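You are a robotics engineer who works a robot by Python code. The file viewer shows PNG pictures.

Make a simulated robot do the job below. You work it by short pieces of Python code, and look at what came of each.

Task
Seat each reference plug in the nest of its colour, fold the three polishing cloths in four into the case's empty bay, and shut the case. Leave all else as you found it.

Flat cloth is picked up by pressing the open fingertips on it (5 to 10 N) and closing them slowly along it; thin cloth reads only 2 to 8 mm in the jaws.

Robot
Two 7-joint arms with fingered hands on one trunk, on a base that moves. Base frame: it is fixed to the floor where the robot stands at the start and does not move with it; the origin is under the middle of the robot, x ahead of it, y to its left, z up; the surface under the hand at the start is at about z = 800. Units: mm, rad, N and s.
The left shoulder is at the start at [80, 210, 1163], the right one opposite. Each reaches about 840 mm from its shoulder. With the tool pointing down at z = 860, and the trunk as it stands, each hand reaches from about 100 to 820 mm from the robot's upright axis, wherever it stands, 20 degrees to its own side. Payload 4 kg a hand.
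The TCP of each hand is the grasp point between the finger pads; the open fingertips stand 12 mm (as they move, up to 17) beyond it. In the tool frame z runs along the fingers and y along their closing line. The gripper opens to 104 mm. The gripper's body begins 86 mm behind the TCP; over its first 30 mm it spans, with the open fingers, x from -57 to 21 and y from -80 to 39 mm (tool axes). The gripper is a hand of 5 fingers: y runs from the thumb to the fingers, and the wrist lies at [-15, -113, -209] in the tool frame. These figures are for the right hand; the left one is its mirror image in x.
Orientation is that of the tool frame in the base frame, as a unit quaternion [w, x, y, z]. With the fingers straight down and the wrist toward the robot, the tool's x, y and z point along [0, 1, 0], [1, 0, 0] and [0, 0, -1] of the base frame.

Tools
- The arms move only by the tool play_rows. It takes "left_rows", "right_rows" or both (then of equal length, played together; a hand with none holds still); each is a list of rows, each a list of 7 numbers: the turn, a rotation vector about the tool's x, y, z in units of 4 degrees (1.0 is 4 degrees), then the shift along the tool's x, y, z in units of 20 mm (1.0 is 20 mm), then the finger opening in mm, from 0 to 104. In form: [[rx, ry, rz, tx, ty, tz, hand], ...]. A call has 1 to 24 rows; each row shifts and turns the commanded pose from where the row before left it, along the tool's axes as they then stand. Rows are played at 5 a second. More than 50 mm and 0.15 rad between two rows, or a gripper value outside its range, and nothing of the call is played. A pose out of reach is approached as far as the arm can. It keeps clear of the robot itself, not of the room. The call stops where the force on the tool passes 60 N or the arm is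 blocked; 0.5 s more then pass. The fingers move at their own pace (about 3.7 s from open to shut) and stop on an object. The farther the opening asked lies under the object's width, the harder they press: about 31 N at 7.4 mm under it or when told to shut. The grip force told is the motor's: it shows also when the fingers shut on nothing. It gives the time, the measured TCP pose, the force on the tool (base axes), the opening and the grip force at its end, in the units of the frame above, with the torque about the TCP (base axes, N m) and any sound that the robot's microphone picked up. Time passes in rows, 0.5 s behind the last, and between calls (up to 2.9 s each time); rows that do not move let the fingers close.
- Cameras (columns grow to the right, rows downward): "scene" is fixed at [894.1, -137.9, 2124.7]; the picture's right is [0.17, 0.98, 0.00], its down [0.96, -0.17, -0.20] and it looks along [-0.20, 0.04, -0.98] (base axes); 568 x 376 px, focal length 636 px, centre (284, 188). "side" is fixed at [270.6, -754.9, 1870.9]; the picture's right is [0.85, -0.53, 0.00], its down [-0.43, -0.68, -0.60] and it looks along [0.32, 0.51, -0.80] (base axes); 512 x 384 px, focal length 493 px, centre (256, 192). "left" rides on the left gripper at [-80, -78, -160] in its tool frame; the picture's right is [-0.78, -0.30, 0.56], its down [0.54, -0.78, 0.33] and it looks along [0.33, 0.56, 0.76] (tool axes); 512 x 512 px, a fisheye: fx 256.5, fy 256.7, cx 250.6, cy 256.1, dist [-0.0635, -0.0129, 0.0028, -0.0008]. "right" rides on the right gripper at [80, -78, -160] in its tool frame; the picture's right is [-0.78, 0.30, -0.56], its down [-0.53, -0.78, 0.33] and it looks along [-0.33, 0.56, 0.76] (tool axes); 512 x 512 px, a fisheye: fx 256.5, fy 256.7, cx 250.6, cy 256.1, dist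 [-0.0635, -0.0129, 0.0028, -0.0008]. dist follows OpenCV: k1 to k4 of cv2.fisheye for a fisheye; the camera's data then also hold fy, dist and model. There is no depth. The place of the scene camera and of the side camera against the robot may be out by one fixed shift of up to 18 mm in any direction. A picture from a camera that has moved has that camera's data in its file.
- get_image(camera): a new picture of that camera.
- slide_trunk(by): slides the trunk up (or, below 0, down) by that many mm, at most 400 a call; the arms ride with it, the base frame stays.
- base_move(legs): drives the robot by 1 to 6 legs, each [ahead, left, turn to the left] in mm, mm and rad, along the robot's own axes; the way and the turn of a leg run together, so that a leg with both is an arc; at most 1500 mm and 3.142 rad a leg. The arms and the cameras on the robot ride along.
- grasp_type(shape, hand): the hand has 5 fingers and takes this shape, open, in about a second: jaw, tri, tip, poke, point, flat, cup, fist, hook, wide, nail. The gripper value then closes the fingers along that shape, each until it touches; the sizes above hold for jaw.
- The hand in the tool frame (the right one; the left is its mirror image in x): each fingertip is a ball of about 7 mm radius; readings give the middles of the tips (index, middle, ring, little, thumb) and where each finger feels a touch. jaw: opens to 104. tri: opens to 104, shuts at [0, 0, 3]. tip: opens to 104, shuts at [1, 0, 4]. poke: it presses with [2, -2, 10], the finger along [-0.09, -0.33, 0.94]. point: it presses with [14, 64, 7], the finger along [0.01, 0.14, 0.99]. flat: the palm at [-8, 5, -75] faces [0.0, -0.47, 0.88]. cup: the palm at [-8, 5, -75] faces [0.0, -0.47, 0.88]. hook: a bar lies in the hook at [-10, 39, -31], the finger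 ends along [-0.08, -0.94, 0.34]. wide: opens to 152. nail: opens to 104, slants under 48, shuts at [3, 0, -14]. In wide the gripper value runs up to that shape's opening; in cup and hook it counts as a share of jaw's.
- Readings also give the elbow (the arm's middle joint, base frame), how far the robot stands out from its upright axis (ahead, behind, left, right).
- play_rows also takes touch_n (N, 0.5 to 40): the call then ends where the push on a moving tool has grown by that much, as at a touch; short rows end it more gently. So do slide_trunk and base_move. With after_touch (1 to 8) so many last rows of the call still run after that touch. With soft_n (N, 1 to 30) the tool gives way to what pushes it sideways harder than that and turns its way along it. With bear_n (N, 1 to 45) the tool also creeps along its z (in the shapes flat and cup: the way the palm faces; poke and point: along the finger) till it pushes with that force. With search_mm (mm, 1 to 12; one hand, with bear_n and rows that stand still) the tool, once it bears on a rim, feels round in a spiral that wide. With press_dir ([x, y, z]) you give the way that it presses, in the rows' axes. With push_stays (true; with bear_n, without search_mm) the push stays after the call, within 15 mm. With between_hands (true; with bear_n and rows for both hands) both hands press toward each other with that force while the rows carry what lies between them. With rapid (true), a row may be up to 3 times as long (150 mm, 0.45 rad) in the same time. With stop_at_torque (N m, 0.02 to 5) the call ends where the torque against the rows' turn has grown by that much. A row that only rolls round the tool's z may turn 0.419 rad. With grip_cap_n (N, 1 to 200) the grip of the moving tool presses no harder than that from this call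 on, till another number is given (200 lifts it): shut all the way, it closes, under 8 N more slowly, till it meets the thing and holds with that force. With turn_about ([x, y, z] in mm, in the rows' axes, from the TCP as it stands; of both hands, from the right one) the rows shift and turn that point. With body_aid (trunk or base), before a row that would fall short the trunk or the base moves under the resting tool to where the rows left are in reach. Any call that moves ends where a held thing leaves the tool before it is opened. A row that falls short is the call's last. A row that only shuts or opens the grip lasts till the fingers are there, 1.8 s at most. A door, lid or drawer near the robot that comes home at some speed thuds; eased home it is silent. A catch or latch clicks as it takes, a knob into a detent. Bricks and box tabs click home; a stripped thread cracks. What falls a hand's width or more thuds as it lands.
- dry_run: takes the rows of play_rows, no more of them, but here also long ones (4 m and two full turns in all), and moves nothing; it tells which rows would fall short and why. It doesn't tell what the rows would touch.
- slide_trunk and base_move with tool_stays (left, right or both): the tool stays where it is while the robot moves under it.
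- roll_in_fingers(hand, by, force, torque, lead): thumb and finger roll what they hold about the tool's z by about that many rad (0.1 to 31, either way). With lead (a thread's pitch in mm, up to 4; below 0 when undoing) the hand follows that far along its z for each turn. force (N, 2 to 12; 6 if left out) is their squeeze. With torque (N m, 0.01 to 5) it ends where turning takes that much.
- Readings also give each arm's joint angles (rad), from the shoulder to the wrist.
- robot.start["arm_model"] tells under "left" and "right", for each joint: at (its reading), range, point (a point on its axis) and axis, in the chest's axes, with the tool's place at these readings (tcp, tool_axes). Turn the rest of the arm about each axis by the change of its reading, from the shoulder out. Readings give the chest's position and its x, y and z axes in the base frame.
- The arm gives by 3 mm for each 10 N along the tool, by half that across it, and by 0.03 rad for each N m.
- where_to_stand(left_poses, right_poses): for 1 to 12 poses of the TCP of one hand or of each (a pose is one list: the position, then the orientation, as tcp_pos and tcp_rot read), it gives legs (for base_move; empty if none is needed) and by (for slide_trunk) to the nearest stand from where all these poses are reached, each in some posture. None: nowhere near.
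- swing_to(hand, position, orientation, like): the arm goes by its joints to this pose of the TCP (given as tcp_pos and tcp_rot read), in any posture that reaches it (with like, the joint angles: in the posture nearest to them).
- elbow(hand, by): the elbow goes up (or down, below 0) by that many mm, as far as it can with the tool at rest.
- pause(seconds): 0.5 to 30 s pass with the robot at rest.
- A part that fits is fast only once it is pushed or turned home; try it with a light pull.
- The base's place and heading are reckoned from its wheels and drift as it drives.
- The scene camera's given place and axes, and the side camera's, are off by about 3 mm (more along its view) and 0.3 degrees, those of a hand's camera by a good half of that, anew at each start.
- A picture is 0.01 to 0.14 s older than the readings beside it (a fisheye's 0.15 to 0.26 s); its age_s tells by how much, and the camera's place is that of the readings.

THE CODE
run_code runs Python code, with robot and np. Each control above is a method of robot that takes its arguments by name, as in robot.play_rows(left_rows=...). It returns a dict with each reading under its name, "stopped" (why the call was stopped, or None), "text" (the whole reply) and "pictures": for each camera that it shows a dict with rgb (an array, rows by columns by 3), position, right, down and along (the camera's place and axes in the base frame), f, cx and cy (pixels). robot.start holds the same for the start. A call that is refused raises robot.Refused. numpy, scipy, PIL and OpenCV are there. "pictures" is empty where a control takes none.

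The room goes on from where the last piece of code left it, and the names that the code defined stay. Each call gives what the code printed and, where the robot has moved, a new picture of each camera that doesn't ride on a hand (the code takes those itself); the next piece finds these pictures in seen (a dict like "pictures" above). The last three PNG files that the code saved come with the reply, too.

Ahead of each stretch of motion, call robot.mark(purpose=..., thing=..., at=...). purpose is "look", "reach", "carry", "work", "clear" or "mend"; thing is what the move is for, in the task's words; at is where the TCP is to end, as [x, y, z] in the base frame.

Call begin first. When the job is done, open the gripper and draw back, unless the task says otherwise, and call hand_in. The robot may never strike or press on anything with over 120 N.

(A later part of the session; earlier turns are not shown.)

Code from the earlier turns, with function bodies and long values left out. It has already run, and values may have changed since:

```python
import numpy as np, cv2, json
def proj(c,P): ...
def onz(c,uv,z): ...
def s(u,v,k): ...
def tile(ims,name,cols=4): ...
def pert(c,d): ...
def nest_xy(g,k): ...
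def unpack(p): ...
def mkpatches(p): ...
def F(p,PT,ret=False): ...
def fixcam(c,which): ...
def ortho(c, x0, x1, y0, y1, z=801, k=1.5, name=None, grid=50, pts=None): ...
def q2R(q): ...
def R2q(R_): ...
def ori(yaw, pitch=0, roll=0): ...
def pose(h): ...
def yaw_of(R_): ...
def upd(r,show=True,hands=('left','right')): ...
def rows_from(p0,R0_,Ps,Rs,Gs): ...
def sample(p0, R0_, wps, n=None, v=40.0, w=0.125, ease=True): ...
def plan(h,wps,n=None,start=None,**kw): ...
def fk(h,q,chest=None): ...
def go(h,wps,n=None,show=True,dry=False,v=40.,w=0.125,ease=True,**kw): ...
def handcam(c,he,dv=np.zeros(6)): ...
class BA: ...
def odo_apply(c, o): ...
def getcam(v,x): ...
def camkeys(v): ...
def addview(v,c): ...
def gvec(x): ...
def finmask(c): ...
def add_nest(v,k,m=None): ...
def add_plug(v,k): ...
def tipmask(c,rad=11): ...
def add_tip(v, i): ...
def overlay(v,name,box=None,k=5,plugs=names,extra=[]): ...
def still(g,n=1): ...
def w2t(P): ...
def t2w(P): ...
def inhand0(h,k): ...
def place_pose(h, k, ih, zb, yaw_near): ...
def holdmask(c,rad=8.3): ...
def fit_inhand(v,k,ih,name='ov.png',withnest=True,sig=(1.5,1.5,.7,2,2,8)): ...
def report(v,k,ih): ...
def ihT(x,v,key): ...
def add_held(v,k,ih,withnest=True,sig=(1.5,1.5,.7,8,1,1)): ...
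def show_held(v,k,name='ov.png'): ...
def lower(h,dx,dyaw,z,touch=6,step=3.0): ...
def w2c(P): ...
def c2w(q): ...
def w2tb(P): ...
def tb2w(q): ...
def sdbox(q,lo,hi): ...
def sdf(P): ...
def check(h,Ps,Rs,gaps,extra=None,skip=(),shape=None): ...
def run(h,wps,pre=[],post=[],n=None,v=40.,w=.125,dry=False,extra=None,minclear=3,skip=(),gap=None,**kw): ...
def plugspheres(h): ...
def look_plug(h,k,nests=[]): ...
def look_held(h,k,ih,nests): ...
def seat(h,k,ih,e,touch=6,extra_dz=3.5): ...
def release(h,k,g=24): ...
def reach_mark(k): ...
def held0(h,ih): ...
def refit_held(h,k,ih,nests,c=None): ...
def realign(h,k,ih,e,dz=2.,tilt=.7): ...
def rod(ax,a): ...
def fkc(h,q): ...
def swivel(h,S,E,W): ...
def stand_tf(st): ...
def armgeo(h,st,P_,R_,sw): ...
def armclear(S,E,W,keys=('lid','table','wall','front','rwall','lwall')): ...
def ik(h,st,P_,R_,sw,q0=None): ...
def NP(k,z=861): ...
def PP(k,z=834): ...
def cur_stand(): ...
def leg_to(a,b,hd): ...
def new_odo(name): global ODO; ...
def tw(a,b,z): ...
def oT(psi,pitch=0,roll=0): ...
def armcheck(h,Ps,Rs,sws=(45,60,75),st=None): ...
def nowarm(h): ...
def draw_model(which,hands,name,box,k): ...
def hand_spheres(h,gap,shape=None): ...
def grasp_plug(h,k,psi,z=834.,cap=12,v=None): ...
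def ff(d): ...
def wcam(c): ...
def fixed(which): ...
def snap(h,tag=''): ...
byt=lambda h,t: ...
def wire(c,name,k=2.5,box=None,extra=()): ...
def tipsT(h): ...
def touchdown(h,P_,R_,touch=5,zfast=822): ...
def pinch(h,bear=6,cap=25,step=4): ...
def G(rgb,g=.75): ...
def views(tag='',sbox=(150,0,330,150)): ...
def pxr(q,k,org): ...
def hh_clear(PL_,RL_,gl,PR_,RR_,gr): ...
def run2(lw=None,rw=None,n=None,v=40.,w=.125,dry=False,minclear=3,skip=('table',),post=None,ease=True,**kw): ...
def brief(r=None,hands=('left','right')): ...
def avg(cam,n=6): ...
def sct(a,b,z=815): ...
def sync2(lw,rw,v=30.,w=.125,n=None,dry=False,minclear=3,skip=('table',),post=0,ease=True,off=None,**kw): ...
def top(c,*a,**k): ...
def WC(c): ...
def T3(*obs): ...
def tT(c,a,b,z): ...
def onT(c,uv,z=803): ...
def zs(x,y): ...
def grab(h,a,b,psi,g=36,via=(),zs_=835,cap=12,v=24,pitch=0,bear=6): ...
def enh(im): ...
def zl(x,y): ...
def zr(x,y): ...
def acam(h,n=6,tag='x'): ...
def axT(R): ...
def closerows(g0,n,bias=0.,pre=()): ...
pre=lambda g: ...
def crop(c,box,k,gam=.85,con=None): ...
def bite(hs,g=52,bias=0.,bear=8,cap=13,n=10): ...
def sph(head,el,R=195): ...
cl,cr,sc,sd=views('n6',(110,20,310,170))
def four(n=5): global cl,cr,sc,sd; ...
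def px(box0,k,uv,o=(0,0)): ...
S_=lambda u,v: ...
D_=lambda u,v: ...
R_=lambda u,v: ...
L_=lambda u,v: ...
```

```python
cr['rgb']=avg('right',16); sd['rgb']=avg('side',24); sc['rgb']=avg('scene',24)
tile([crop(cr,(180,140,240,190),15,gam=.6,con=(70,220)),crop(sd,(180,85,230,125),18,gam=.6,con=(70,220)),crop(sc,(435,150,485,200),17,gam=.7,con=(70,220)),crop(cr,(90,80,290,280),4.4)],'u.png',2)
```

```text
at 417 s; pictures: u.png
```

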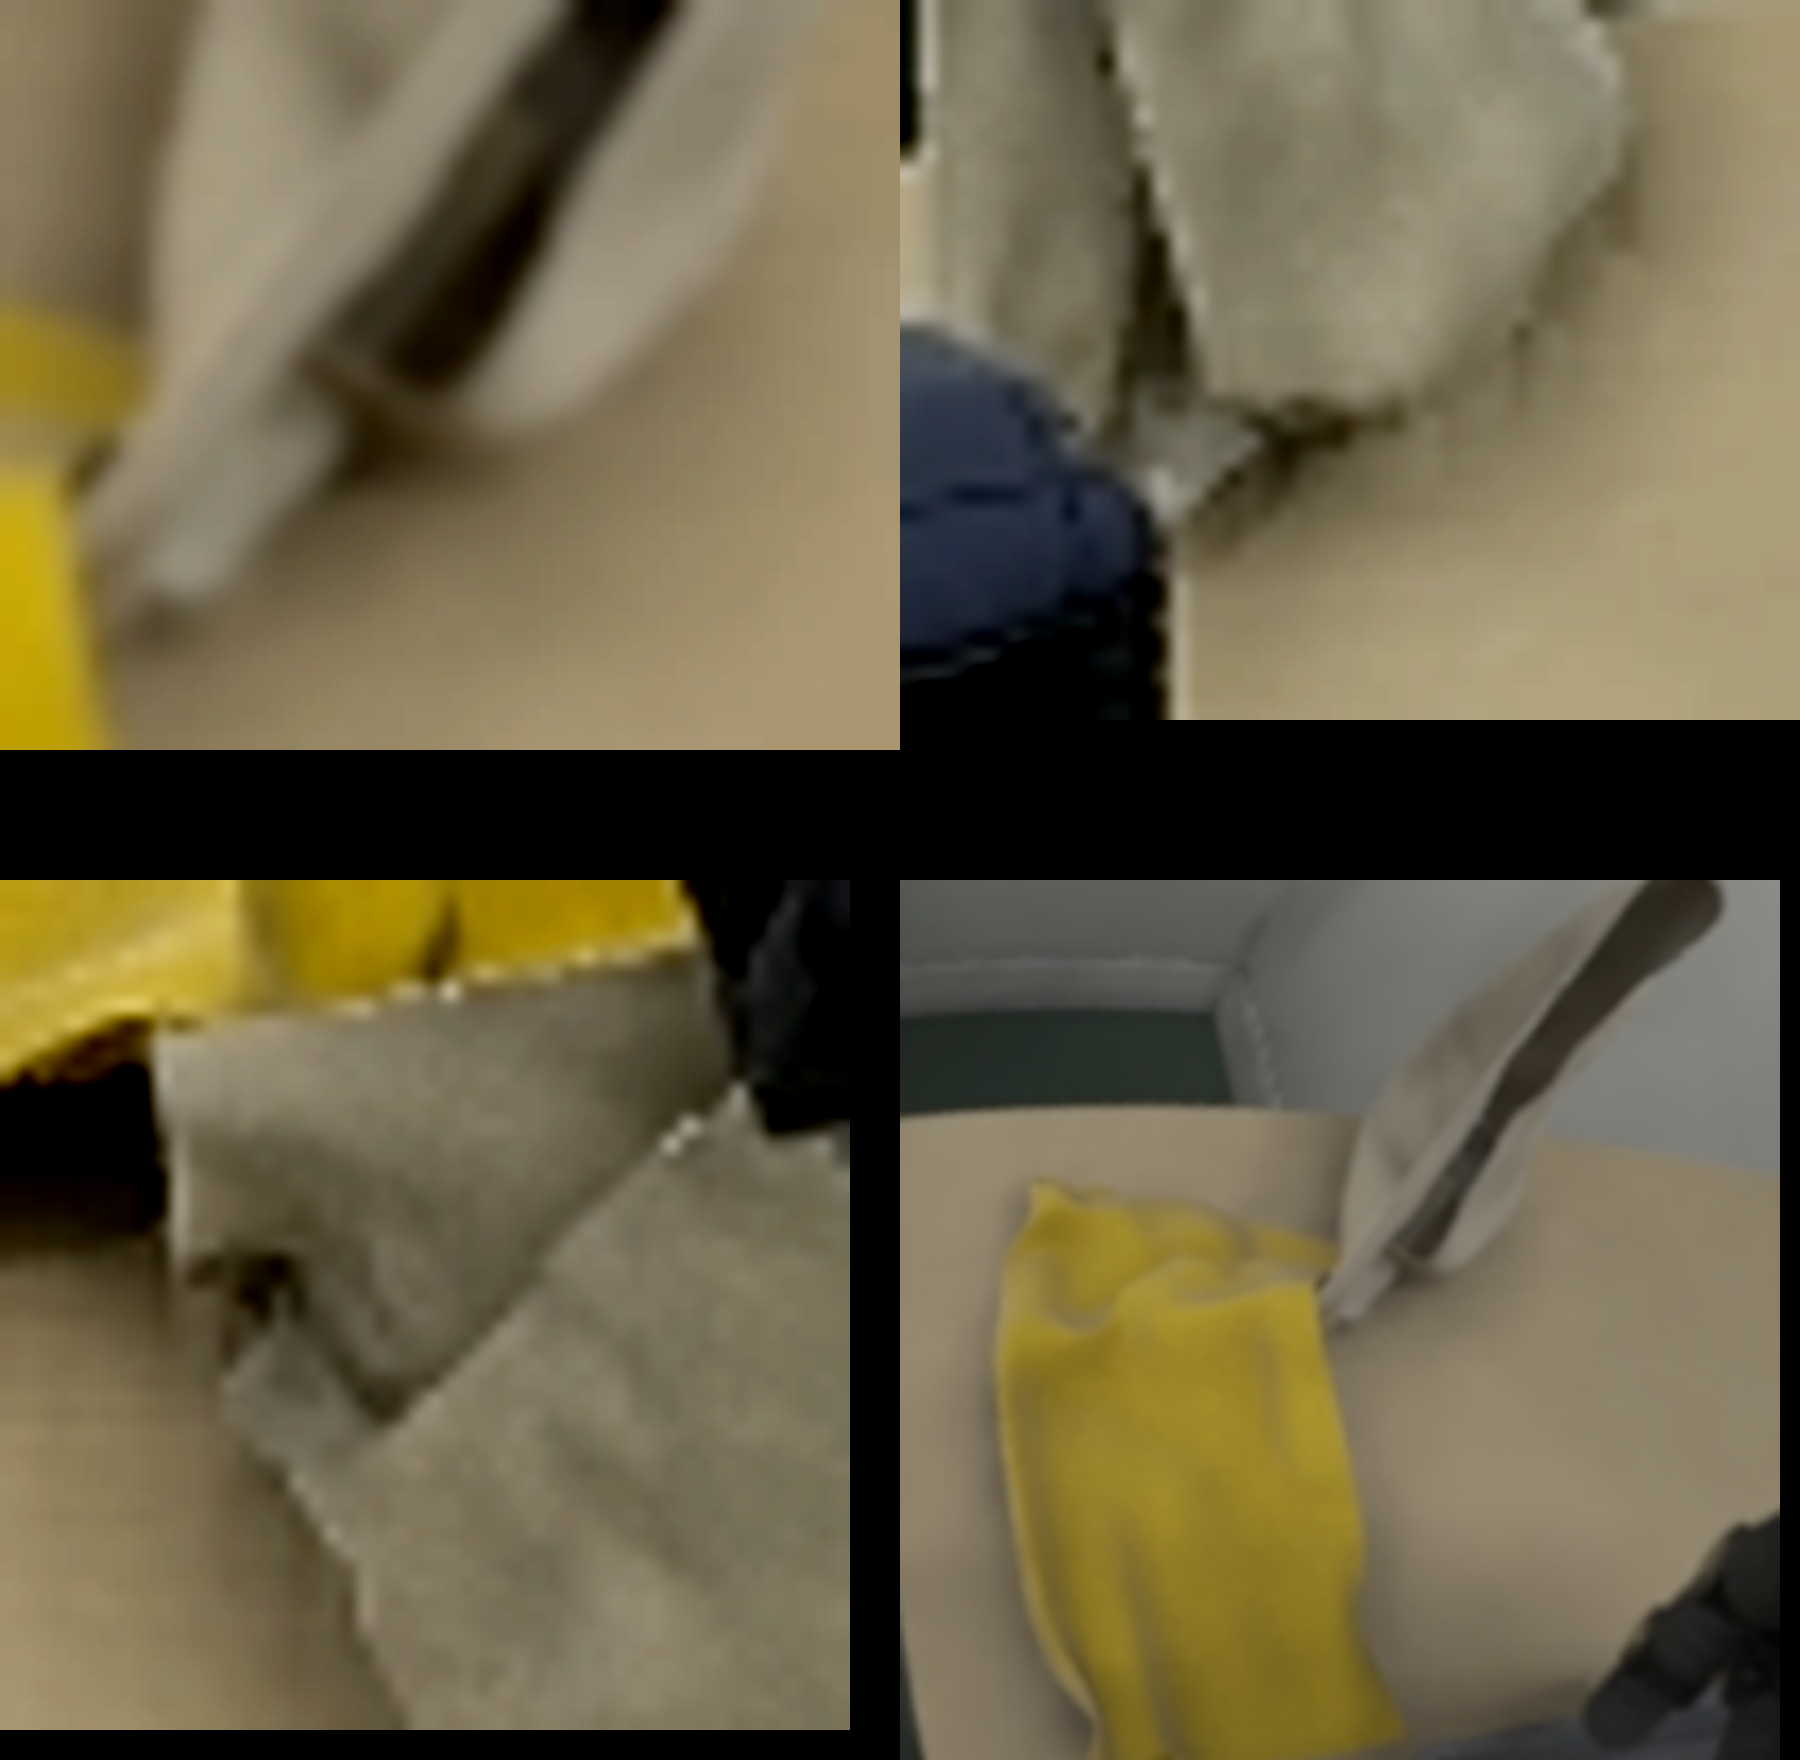

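```python
print('bend',T3((cr,px((180,140),15,(470,400))),(sd,px((180,85),18,(1215,400),(900,0))),(sc,px((435,150),17,(350,1470),(0,880)))))
robot.mark(purpose='work',thing='white polishing cloth (bring its second corner out)',at=[float(x) for x in tw(203,768,1040)])
r=run2(lw=[(tw(203,768,1040),oT(-80),0)],v=20,post={'left':still(0,3)})
four()
tile([crop(cr,(170,110,280,220),8,gam=.6,con=(50,210)),crop(sc,(400,150,520,260),7.3,con=(60,200)),crop(sd,(170,60,250,140),11,con=(40,190)),crop(cl,(225,200,445,420),4,con=(50,200))],'u.png',2)
```

```text
bend (array([192.6, 819.2, 847.7]), array([-0.6, -0.1, -0.5, -1.4, -1.2,  0.8]))
left clear {} arm {74: (298.0, 'lid', 5), 89: (298.0, 'lid', 5)} Dmax 398
6 rows; hands apart (124, 5, (-3, 18, -10), (3, 39, -52)) ['every row is in reach']
t 419.0 stopped None []
   left T [ 202.5  768.3 1039.8] psi -79.8 F [-1.7, 3.3, -2.6] gap 6.8 grip 13.2 sw 90 tips [[-0.9, 7.1, 3.2], [-2.5, -7.1, 2.2]]
at 419 s; pictures: scene, side, u.png
```

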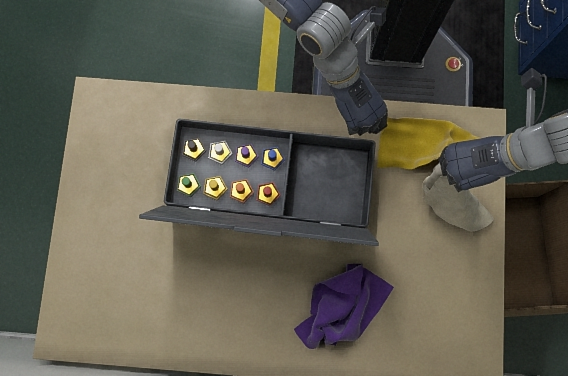

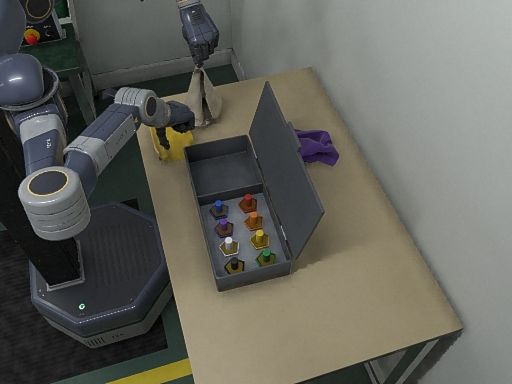

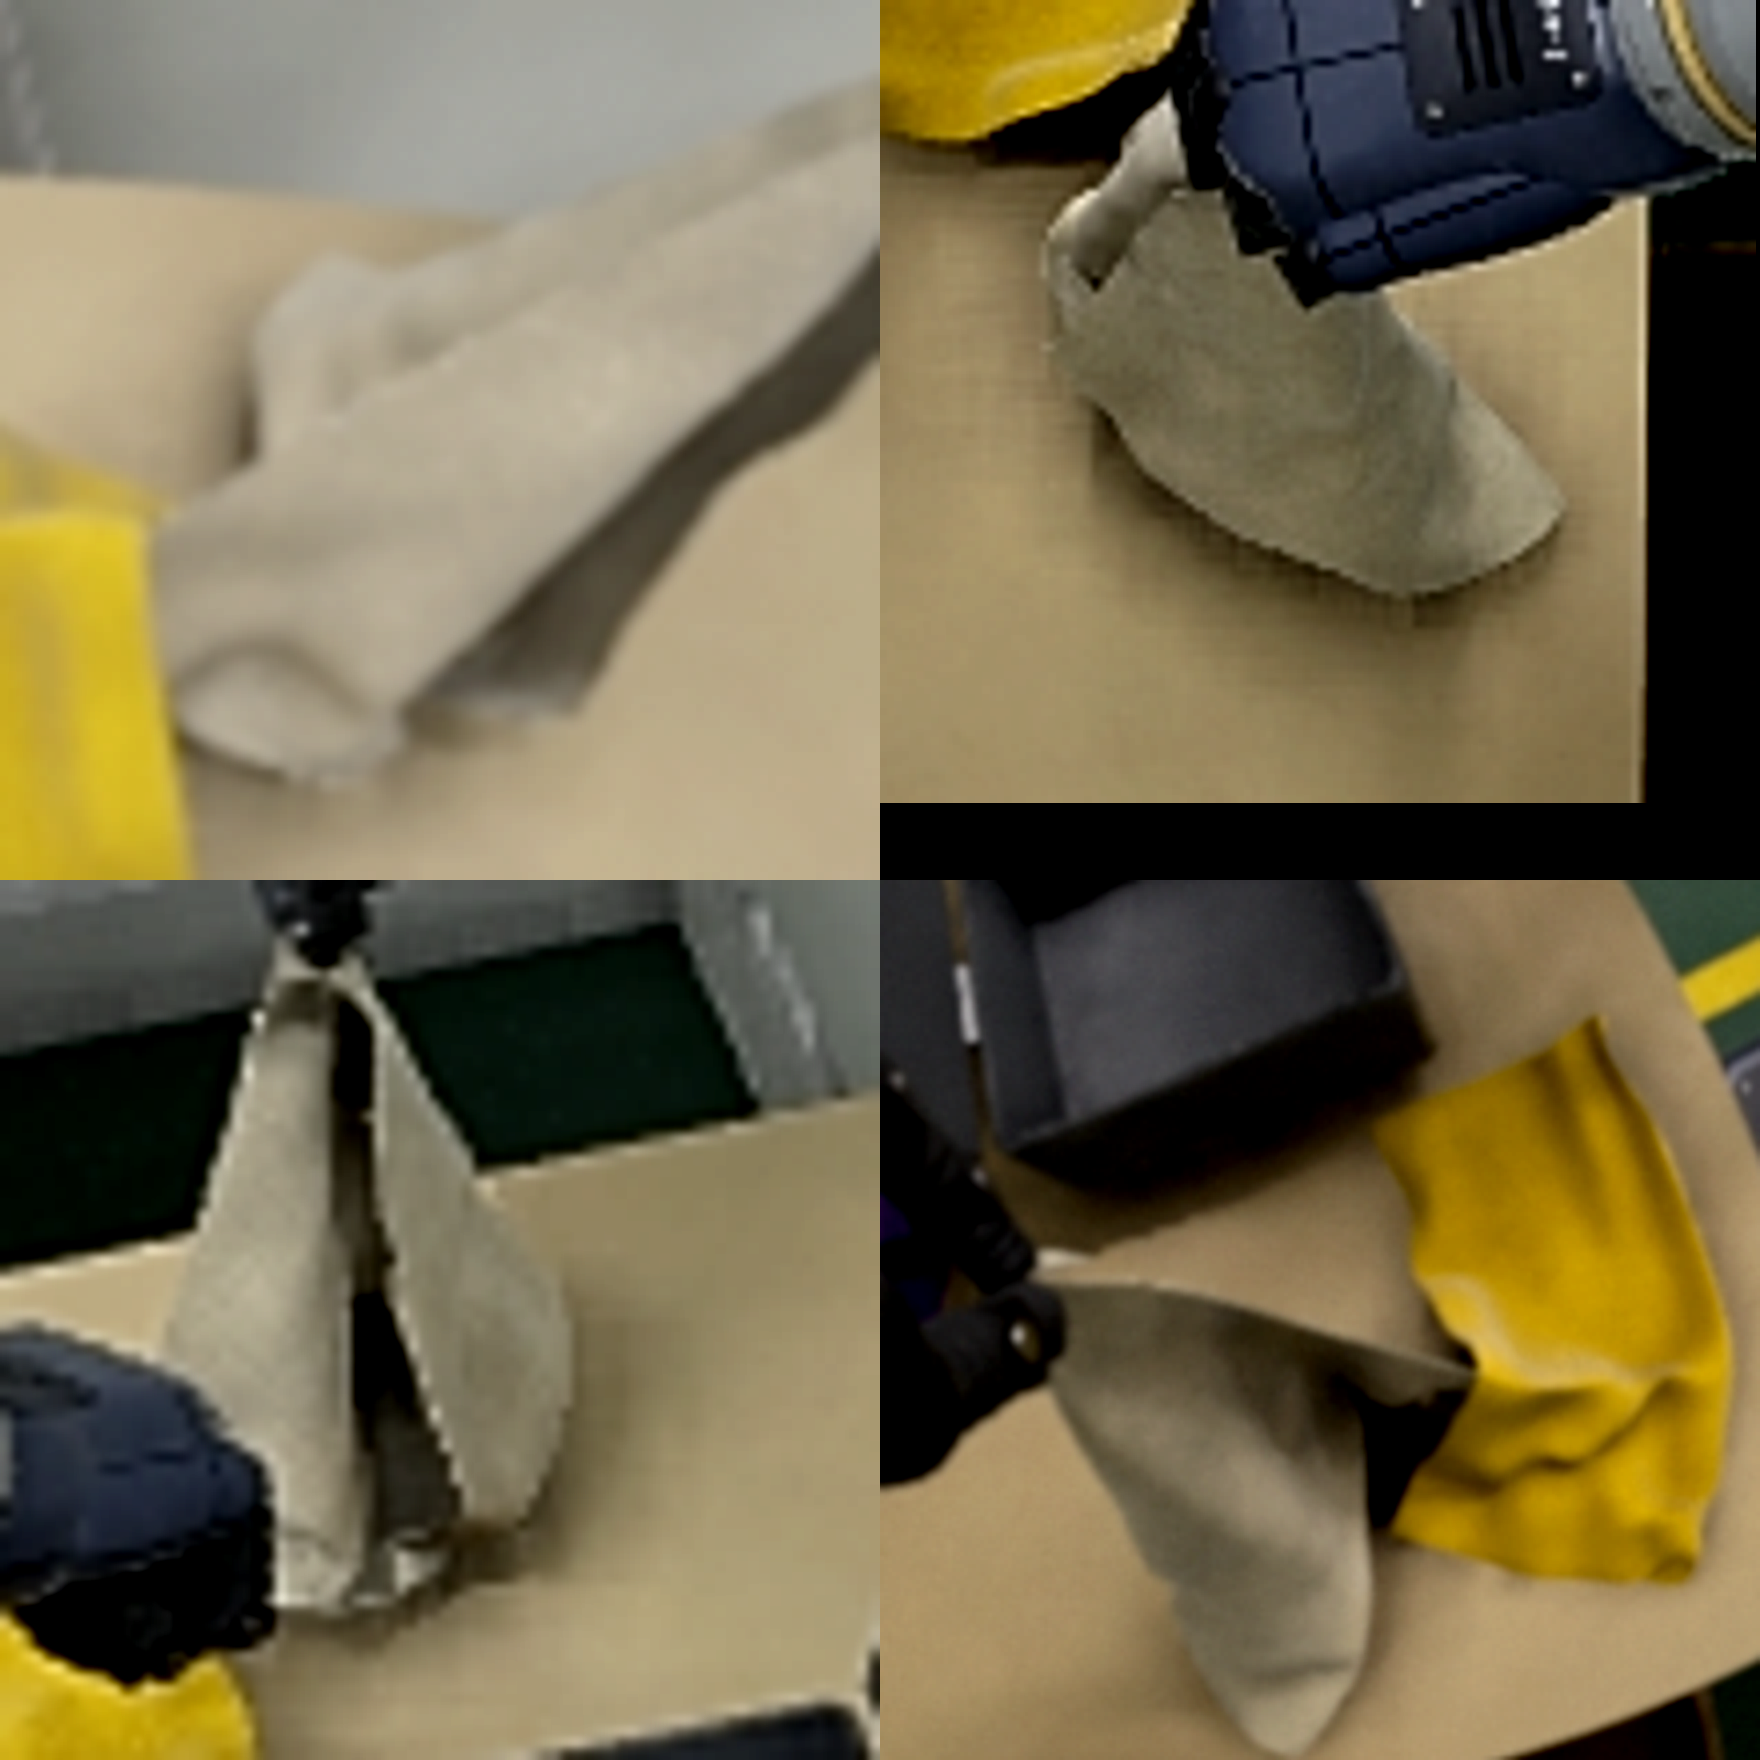

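```python
cr['rgb']=avg('right',16); sd['rgb']=avg('side',24); sc['rgb']=avg('scene',24)
tile([crop(cr,(180,150,270,220),10,gam=.6,con=(70,220)),crop(sd,(185,95,230,135),20,gam=.55,con=(50,220)),crop(sc,(410,155,470,215),15,gam=.7,con=(70,220)),crop(cr,(90,100,330,300),3.7)],'u.png',2)
```

```text
at 419 s; pictures: u.png
```

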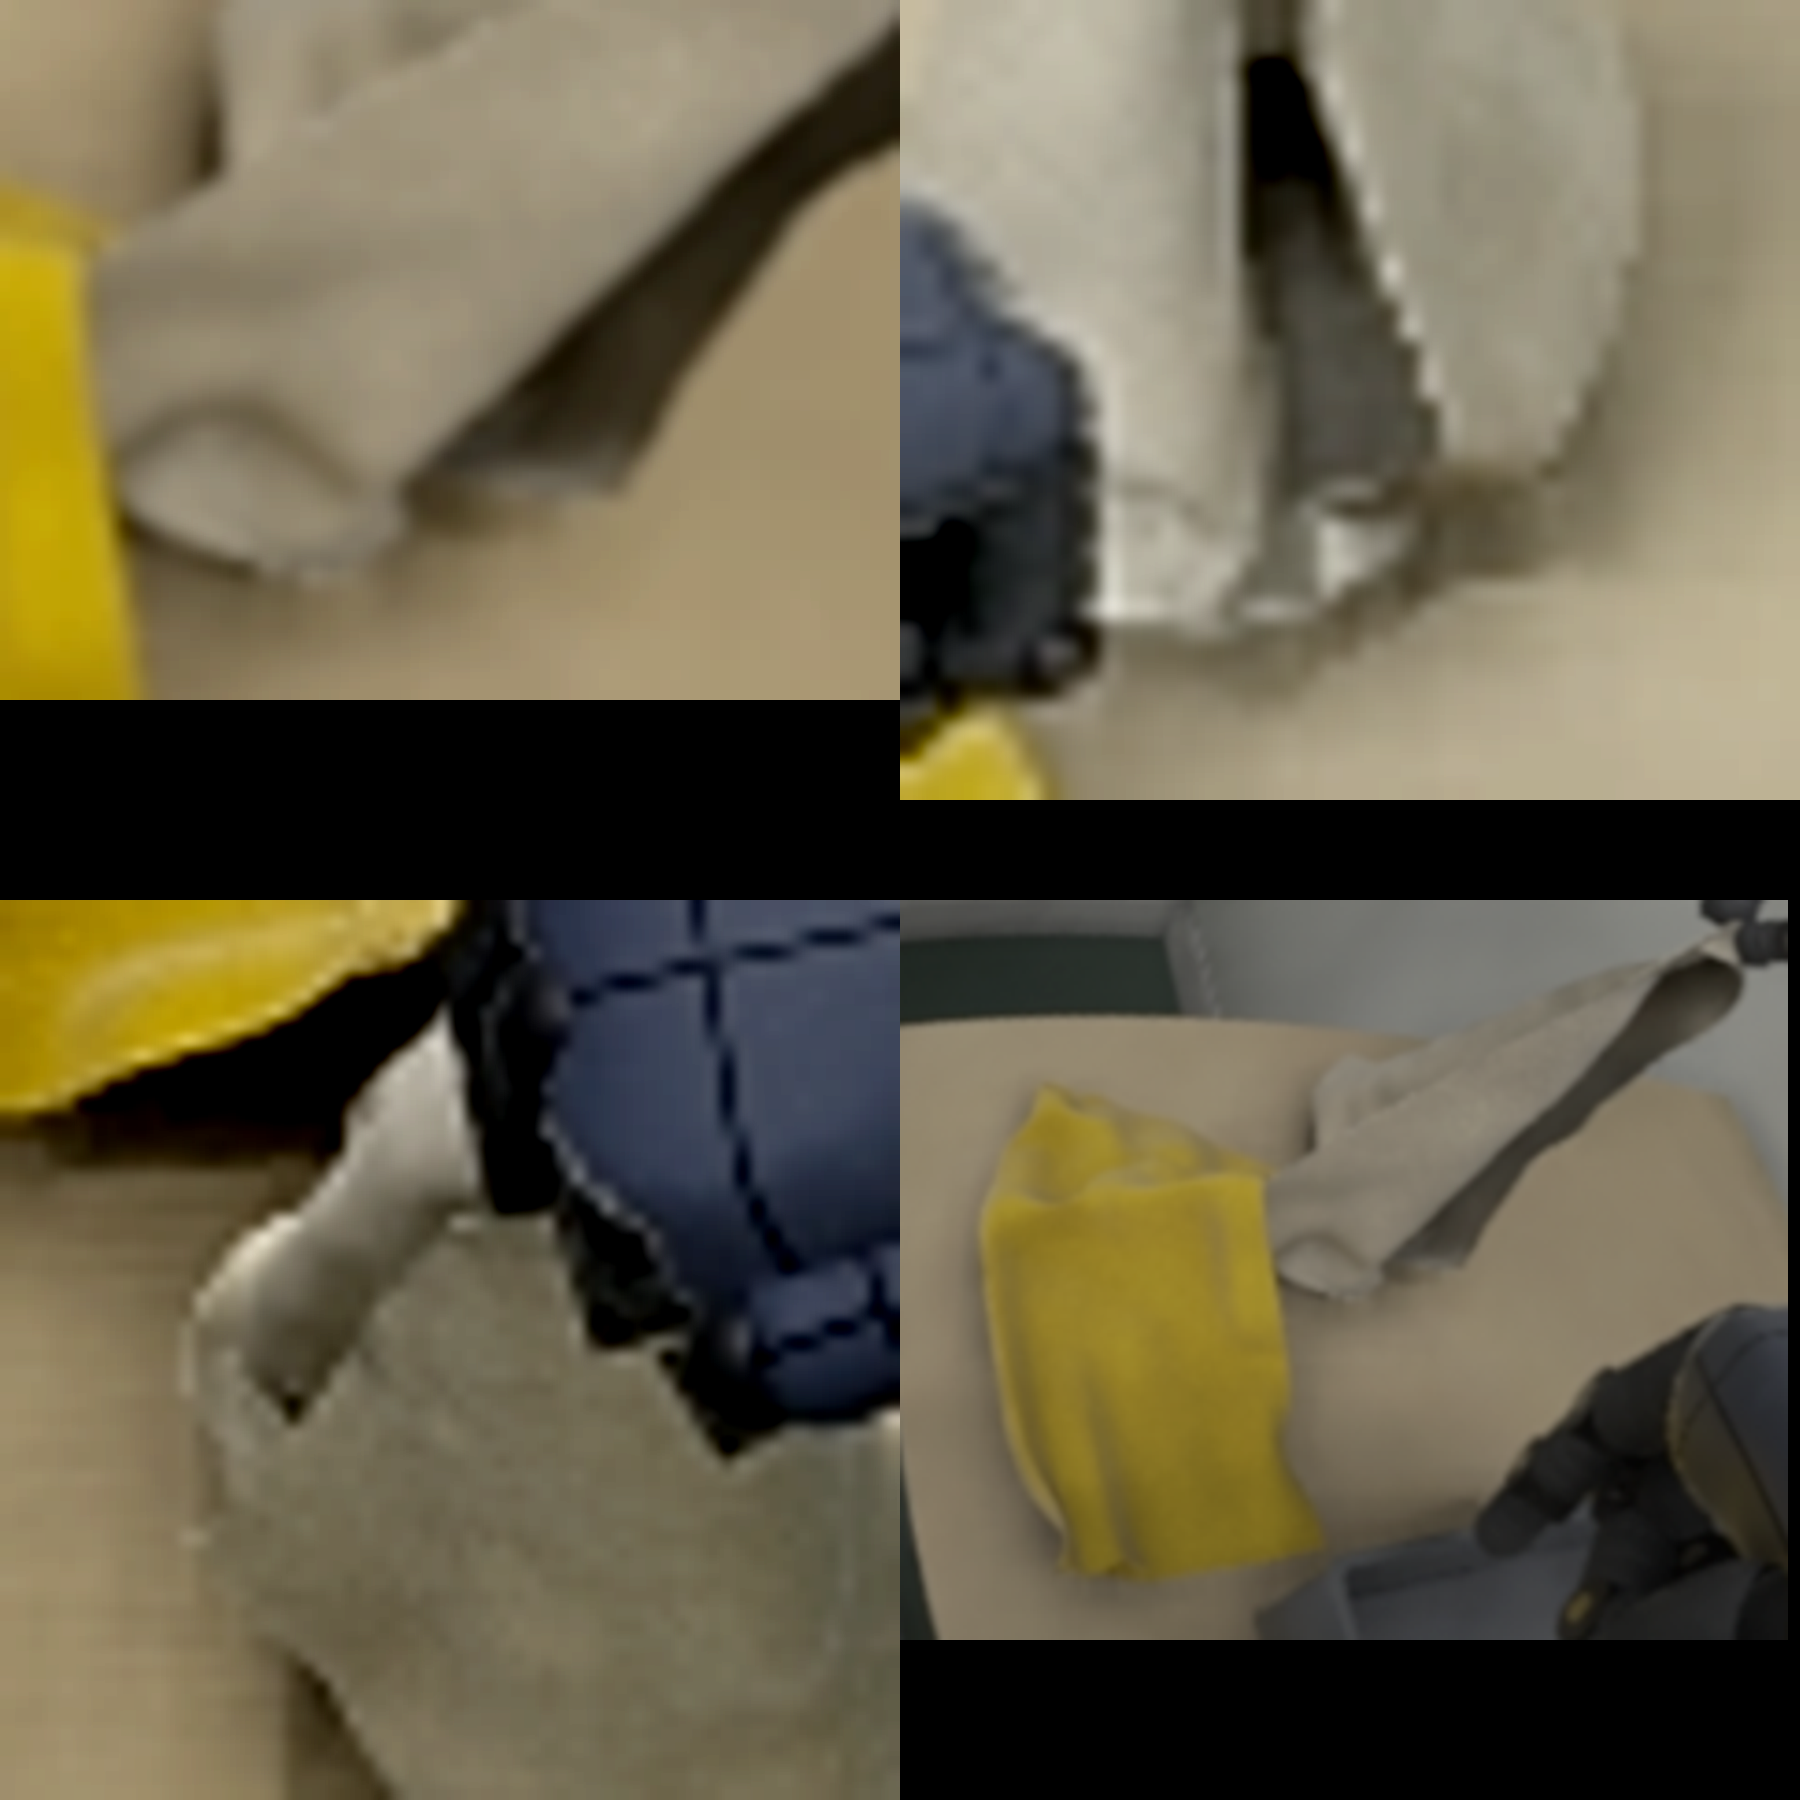

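```python
R_=lambda u,v:px((180,150),10,(u,v)); D_=lambda u,v:px((185,95),20,(u,v),(900,0)); S_=lambda u,v:px((410,155),15,(u,v),(0,900))
for nm,a_,b_ in [('A',(400,490),(1265,530)),('B',(405,520),(1250,590)),('C',(320,578),(1215,635)),('D',(130,490),(1100,600)),('bend',(622,492),(1450,470)),('in',(480,480),(1320,495)),('in2',(440,470),(1320,495)),('far',(800,205),(1300,40))]:
    print(nm,T3((cr,R_(*a_)),(sd,D_(*b_))))
def epi(c1,uv,c2,zs): return [(z,tuple(np.round(proj(WC(c2),onz(WC(c1),uv,z))[0],1))) for z in zs]
for nm,a_ in [('A',(400,490)),('C',(320,578)),('D',(130,490)),('bend',(622,492))]:
    print(nm,[(z,tuple(onT(cr,R_(*a_),z)[:2].round()),tuple(np.round((np.array(u)+.5-[185,95])*20+[900,0]))) for z,u in epi(cr,R_(*a_),sd,[802,815,830,845,860,875,890])])
cl['rgb']=avg('left',12)
tile([crop(cl,(250,270,400,420),6,gam=.5,con=(60,220))],'u.png',1)
```

```text
A (array([197.9, 766.6, 835. ]), array([-0.2,  0.4,  0.2, -0.9]))
B (array([195.4, 760.1, 835.7]), array([-0.6,  1.1,  0.7, -2.3]))
C (array([187.4, 758.9, 823.2]), array([-0.2,  0.3,  0.2, -0.7]))
D (array([174.2, 789.1, 801.1]), array([ 0.1, -0.1, -0.1,  0.3]))
bend (array([224. , 755.2, 851.6]), array([-0.3,  0.6,  0.3, -1.2]))
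in (array([205.9, 762.8, 843.6]), array([-0.2,  0.4,  0.2, -1. ]))
in2 (array([206.7, 770.1, 834.8]), array([-0.1,  0.3,  0.1, -0.5]))
far (array([208.3, 760.8, 922.3]), array([ 0.3, -0.8, -0. ,  1.7]))
A [(802, (np.float64(224.0), np.float64(785.0)), (np.float64(1424.0), np.float64(548.0))), (815, (np.float64(214.0), np.float64(778.0)), (np.float64(1366.0), np.float64(532.0))), (830, (np.float64(202.0), np.float64(770.0)), (np.float64(1296.0), np.float64(514.0))), (845, (np.float64(191.0), np.float64(762.0)), (np.float64(1226.0), np.float64(496.0))), (860, (np.float64(180.0), np.float64(754.0)), (np.float64(1152.0), np.float64(476.0))), (875, (np.float64(168.0), np.float64(746.0)), (np.float64(1078.0), np.float64(458.0))), (890, (np.float64(157.0), np.float64(737.0)), (np.float64(1000.0), np.float64(436.0)))]
C [(802, (np.float64(203.0), np.float64(770.0)), (np.float64(1314.0), np.float64(650.0))), (815, (np.float64(194.0), np.float64(764.0)), (np.float64(1258.0), np.float64(630.0))), (830, (np.float64(183.0), np.float64(756.0)), (np.float64(1192.0), np.float64(608.0))), (845, (np.float64(173.0), np.float64(749.0)), (np.float64(1124.0), np.float64(586.0))), (860, (np.float64(163.0), np.float64(741.0)), (np.float64(1056.0), np.float64(562.0))), (875, (np.float64(152.0), np.float64(734.0)), (np.float64(984.0), np.float64(538.0))), (890, (np.float64(142.0), np.float64(726.0)), (np.float64(912.0), np.float64(514.0)))]
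D [(802, (np.float64(173.0), np.float64(788.0)), (np.float64(1094.0), np.float64(606.0))), (815, (np.float64(166.0), np.float64(781.0)), (np.float64(1044.0), np.float64(590.0))), (830, (np.float64(157.0), np.float64(773.0)), (np.float64(988.0), np.float64(570.0))), (845, (np.float64(148.0), np.float64(764.0)), (np.float64(928.0), np.float64(548.0))), (860, (np.float64(139.0), np.float64(756.0)), (np.float64(868.0), np.float64(526.0))), (875, (np.float64(130.0), np.float64(748.0)), (np.float64(806.0), np.float64(504.0))), (890, (np.float64(121.0), np.float64(740.0)), (np.float64(742.0), np.float64(482.0)))]
bend [(802, (np.float64(270.0), np.float64(783.0)), (np.float64(1726.0), np.float64(492.0))), (815, (np.float64(258.0), np.float64(776.0)), (np.float64(1658.0), np.float64(480.0))), (830, (np.float64(244.0), np.float64(768.0)), (np.float64(1578.0), np.float64(464.0))), (845, (np.float64(231.0), np.float64(760.0)), (np.float64(1496.0), np.float64(446.0))), (860, (np.float64(217.0), np.float64(752.0)), (np.float64(1412.0), np.float64(430.0))), (875, (np.float64(204.0), np.float64(744.0)), (np.float64(1326.0), np.float64(412.0))), (890, (np.float64(190.0), np.float64(736.0)), (np.float64(1238.0), np.float64(394.0)))]
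at 419 s; pictures: u.png
```

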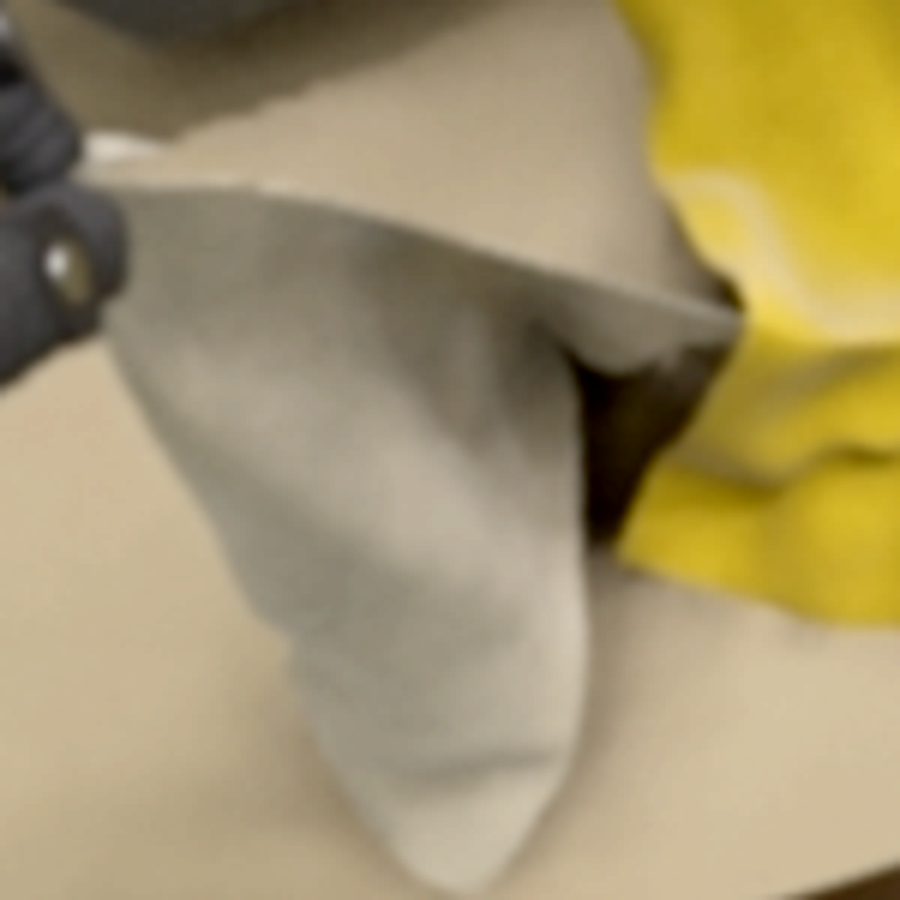

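```python
def curve3(c1,P1,c2,P2,n=8):
    def rs(P,m):
        P=np.array(P,float); s=np.r_[0,np.cumsum(np.linalg.norm(np.diff(P,axis=0),axis=1))]; t=np.linspace(0,s[-1],m); return np.c_[np.interp(t,s,P[:,0]),np.interp(t,s,P[:,1])]
    Q=rs(P2,60); out=[]
    for p in rs(P1,n):
        rr=[T3((c1,p),(c2,q)) for q in Q]; j=int(np.argmin([np.abs(x[1]).sum() for x in rr])); out.append(rr[j][0]); print(rr[j])
    return np.array(out)
hem=curve3(cr,[R_(*p) for p in [(900,150),(800,205),(690,370),(622,492)]],sd,[D_(*p) for p in [(1270,-120),(1300,40),(1370,220),(1430,400),(1450,470)]],6)
nf=curve3(cr,[R_(*p) for p in [(700,200),(550,335),(400,490)]],sd,[D_(*p) for p in [(1240,-100),(1240,200),(1255,350),(1265,530),(1250,590)]],5)
print(w2tb(np.array(WC(sd)['position'])),w2tb(np.array(WC(cr)['position'])))
print(axT(oT(-35,0,60)))
```

```text
(array([207.6, 755.6, 940.4]), array([-0. ,  0.1, -0. , -0.1]))
(array([209.7, 760.3, 924.1]), array([ 0. , -0. , -0. ,  0.1]))
(array([212.8, 760.9, 907.5]), array([ 0. , -0.1, -0. ,  0.2]))
(array([216.6, 759.9, 889.7]), array([-0.,  0.,  0., -0.]))
(array([218.9, 757.3, 873.2]), array([ 0. , -0.1, -0. ,  0.2]))
(array([221.4, 754.1, 855.7]), array([ 0. , -0.1, -0. ,  0.2]))
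(array([200.4, 766.3, 912.9]), array([-0.,  0.,  0., -0.]))
(array([198.9, 766.1, 896.1]), array([-0. ,  0.1,  0. , -0.1]))
(array([198.8, 767.1, 877. ]), array([-0. ,  0. ,  0. , -0.1]))
(array([198.3, 766.8, 857.2]), array([-0. ,  0.1,  0. , -0.2]))
(array([197.2, 766.3, 836.6]), array([-0. ,  0.1,  0. , -0.1]))
[  30.05 -257.7  1862.22] [ -14.27  614.26 1116.32]
[[ 0.29  0.41  0.87]
 [ 0.82 -0.57  0.  ]
 [ 0.5   0.71 -0.5 ]]
at 419 s; pictures: none, as the robot has not moved
```

```python
Rp=oT(-40,0,60); dp=np.array([np.cos(np.radians(50)),np.sin(np.radians(50)),0]); nn=np.array([np.cos(np.radians(-40)),np.sin(np.radians(-40)),0])
zt=axT(Rp)[2]
Pp=np.array([220,756,866.])+16*dp+4*nn-3.5*zt
pre_=Pp-38*dp+np.array([0,0,8])
print(Pp,pre_)
rw=[(tw(150,665,935),oT(0,0,30),16),(tw(*pre_),Rp,16)]
run2(rw=rw+[(tw(*Pp),Rp,16)],v=25,dry=True)
print(check('right',[tw(*Pp)],[Rp],[16]))
```

```text
[231.39 763.38 867.75] [206.96 734.27 875.75]
right clear {'front': (5.2, 15, (-42, -5, -98)), 'lwall': (-5.0, 15, (-42, 24, -76))} arm {86: (86.0, 'front', 18), 101: (86.0, 'front', 18)} Dmax 313
19 rows; hands apart (75, 18, (-3, 10, 4), (86, -88, -173)) ['every row is in reach']
{'front': (27.4, 0, (-34, -35, -118)), 'lwall': (17.1, 0, (-42, 24, -76))}
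at 419 s; pictures: scene, side
```

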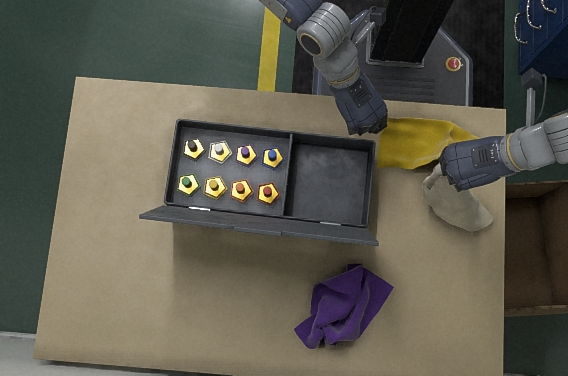

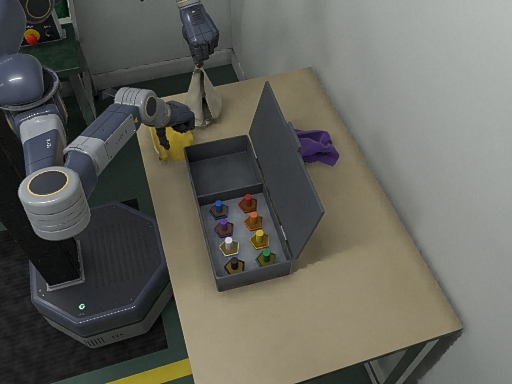

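```python
Rp=oT(-40,0,55); zt=axT(Rp)[2]
Pp=np.array([220,756,866.])+16*dp+4*nn-3.5*zt
pre_=Pp-38*zt+np.array([0,0,2]); print(Pp,pre_)
robot.mark(purpose='reach',thing='white polishing cloth (free hem)',at=[float(x) for x in tw(*Pp)])
r=run2(rw=[(tw(160,680,945),oT(0,0,28),16),(tw(*pre_),Rp,16)],v=25,minclear=6)
print(np.round(tipsT('right')[[0,4]]))
four(4)
tile([crop(cr,(150,170,350,370),4.5,gam=.6,con=(30,220)),crop(sd,(180,85,250,155),12.8,gam=.6,con=(30,220))],'u.png',2)
```

```text
[231.49 763.48 868.  ] [211.35 739.54 891.65]
right clear {'front': (28.6, 16, (-42, -5, -98)), 'lwall': (16.1, 16, (-42, 24, -76))} arm {86: (121.0, 'front', 16), 101: (121.0, 'front', 16)} Dmax 271
17 rows; hands apart (81, 9, (-3, 20, -10), (6, 24, -76)) ['every row is in reach']
t 423.7 stopped None []
   right T [211.6 738.9 892.3] psi -39.8 F [-0.6, 0.3, 1.4] gap 16.6 grip 0.1 sw 38 tips [[-0.5, 14.9, 4.2], [0.7, -15.9, 2.8]]
[[225. 732. 889.]
 [201. 751. 891.]]
at 424 s; pictures: scene, side, u.png
```

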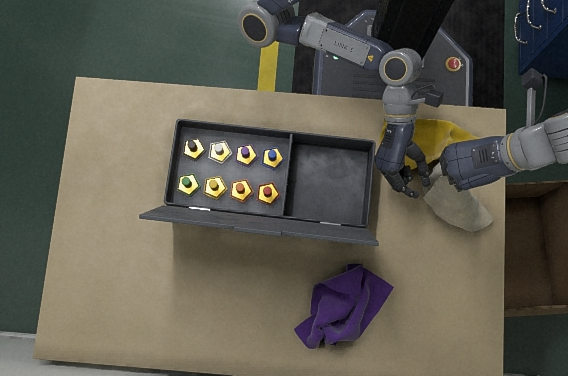

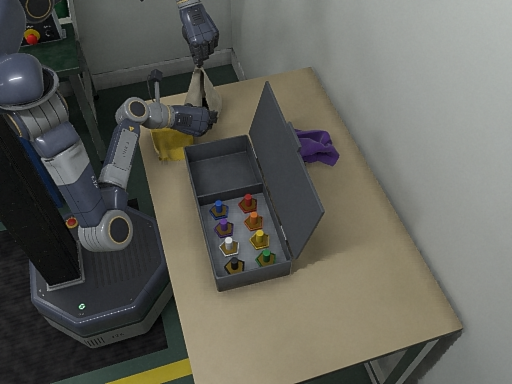

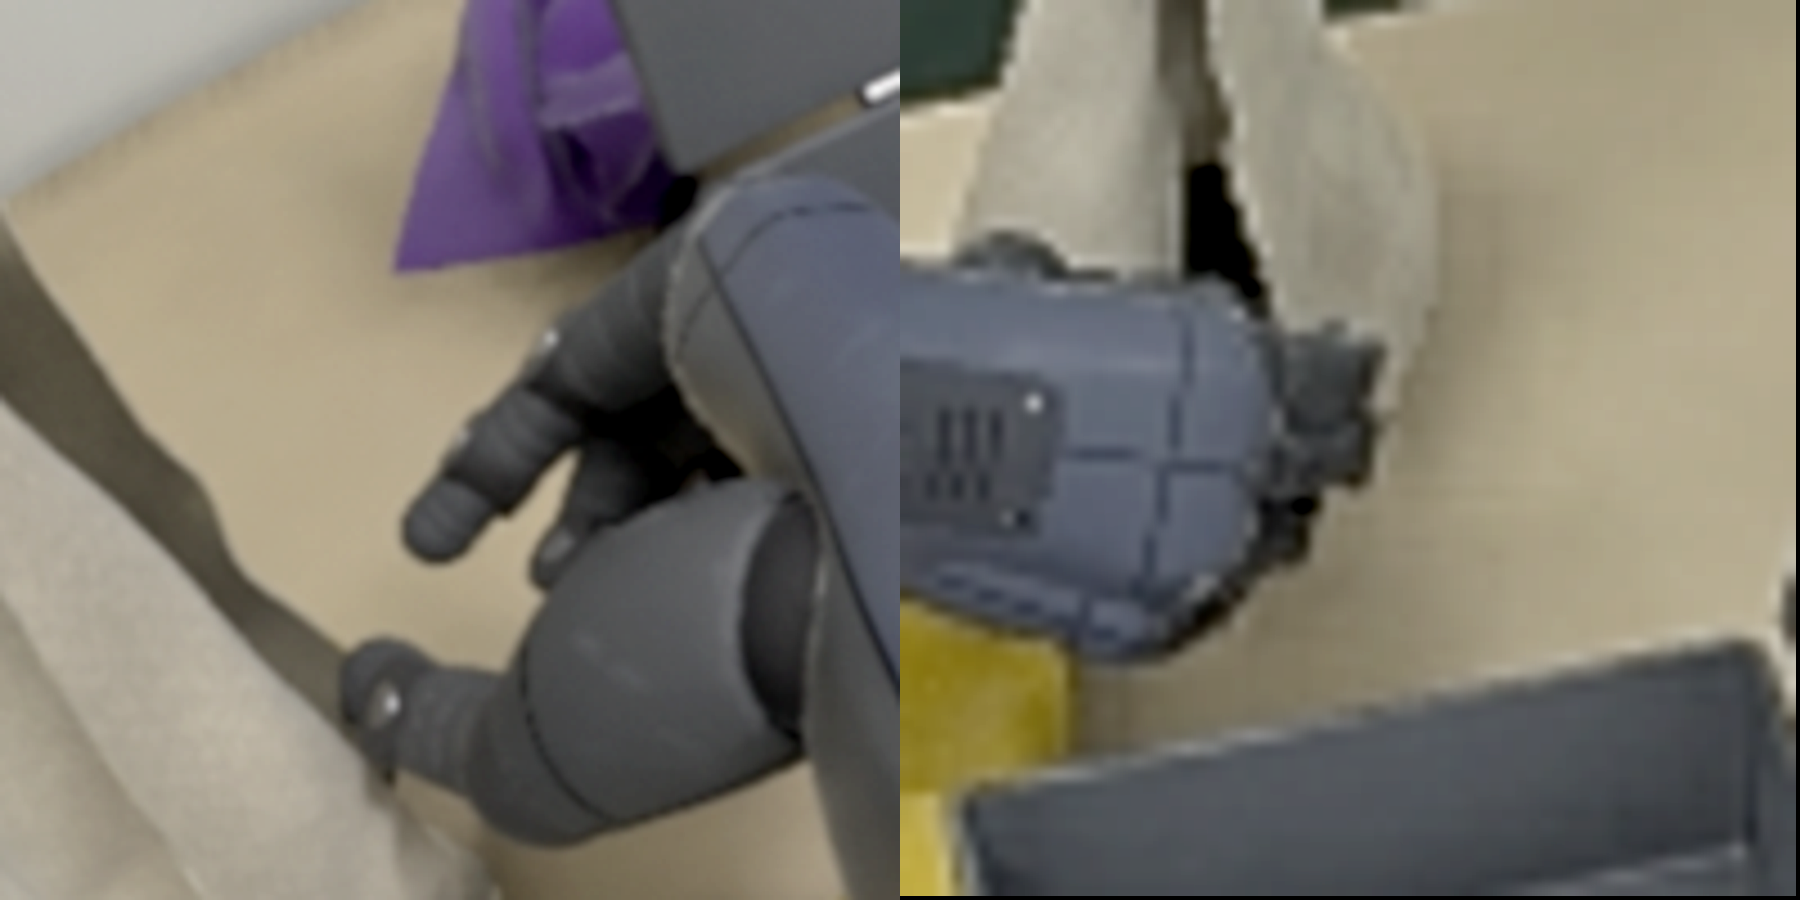

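```python
from PIL import ImageDraw
def over(c,box,k,sets,gam=.6,con=(30,220)):
    im=crop(c,box,k,gam=gam,con=con); d=ImageDraw.Draw(im)
    for P,col in sets:
        for p in np.atleast_2d(P):
            u=(tT(c,*p)+.5-np.array(box[:2]))*k; d.ellipse([u[0]-4,u[1]-4,u[0]+4,u[1]+4],fill=col)
    return im
th=np.array([Pp+3*zt-15.5*nn+t*(pre_-Pp) for t in np.linspace(0,1,6)]); ix=th+30.5*nn
tile([over(cr,(130,170,330,400),4.2,[(hem,'red'),(nf,'blue'),(th,'lime'),(ix,'cyan')]),over(sc,(390,150,470,230),12,[(hem,'red'),(nf,'blue'),(th,'lime'),(ix,'cyan')],gam=.8)],'u.png',2)
```

```text
at 424 s; pictures: u.png
```

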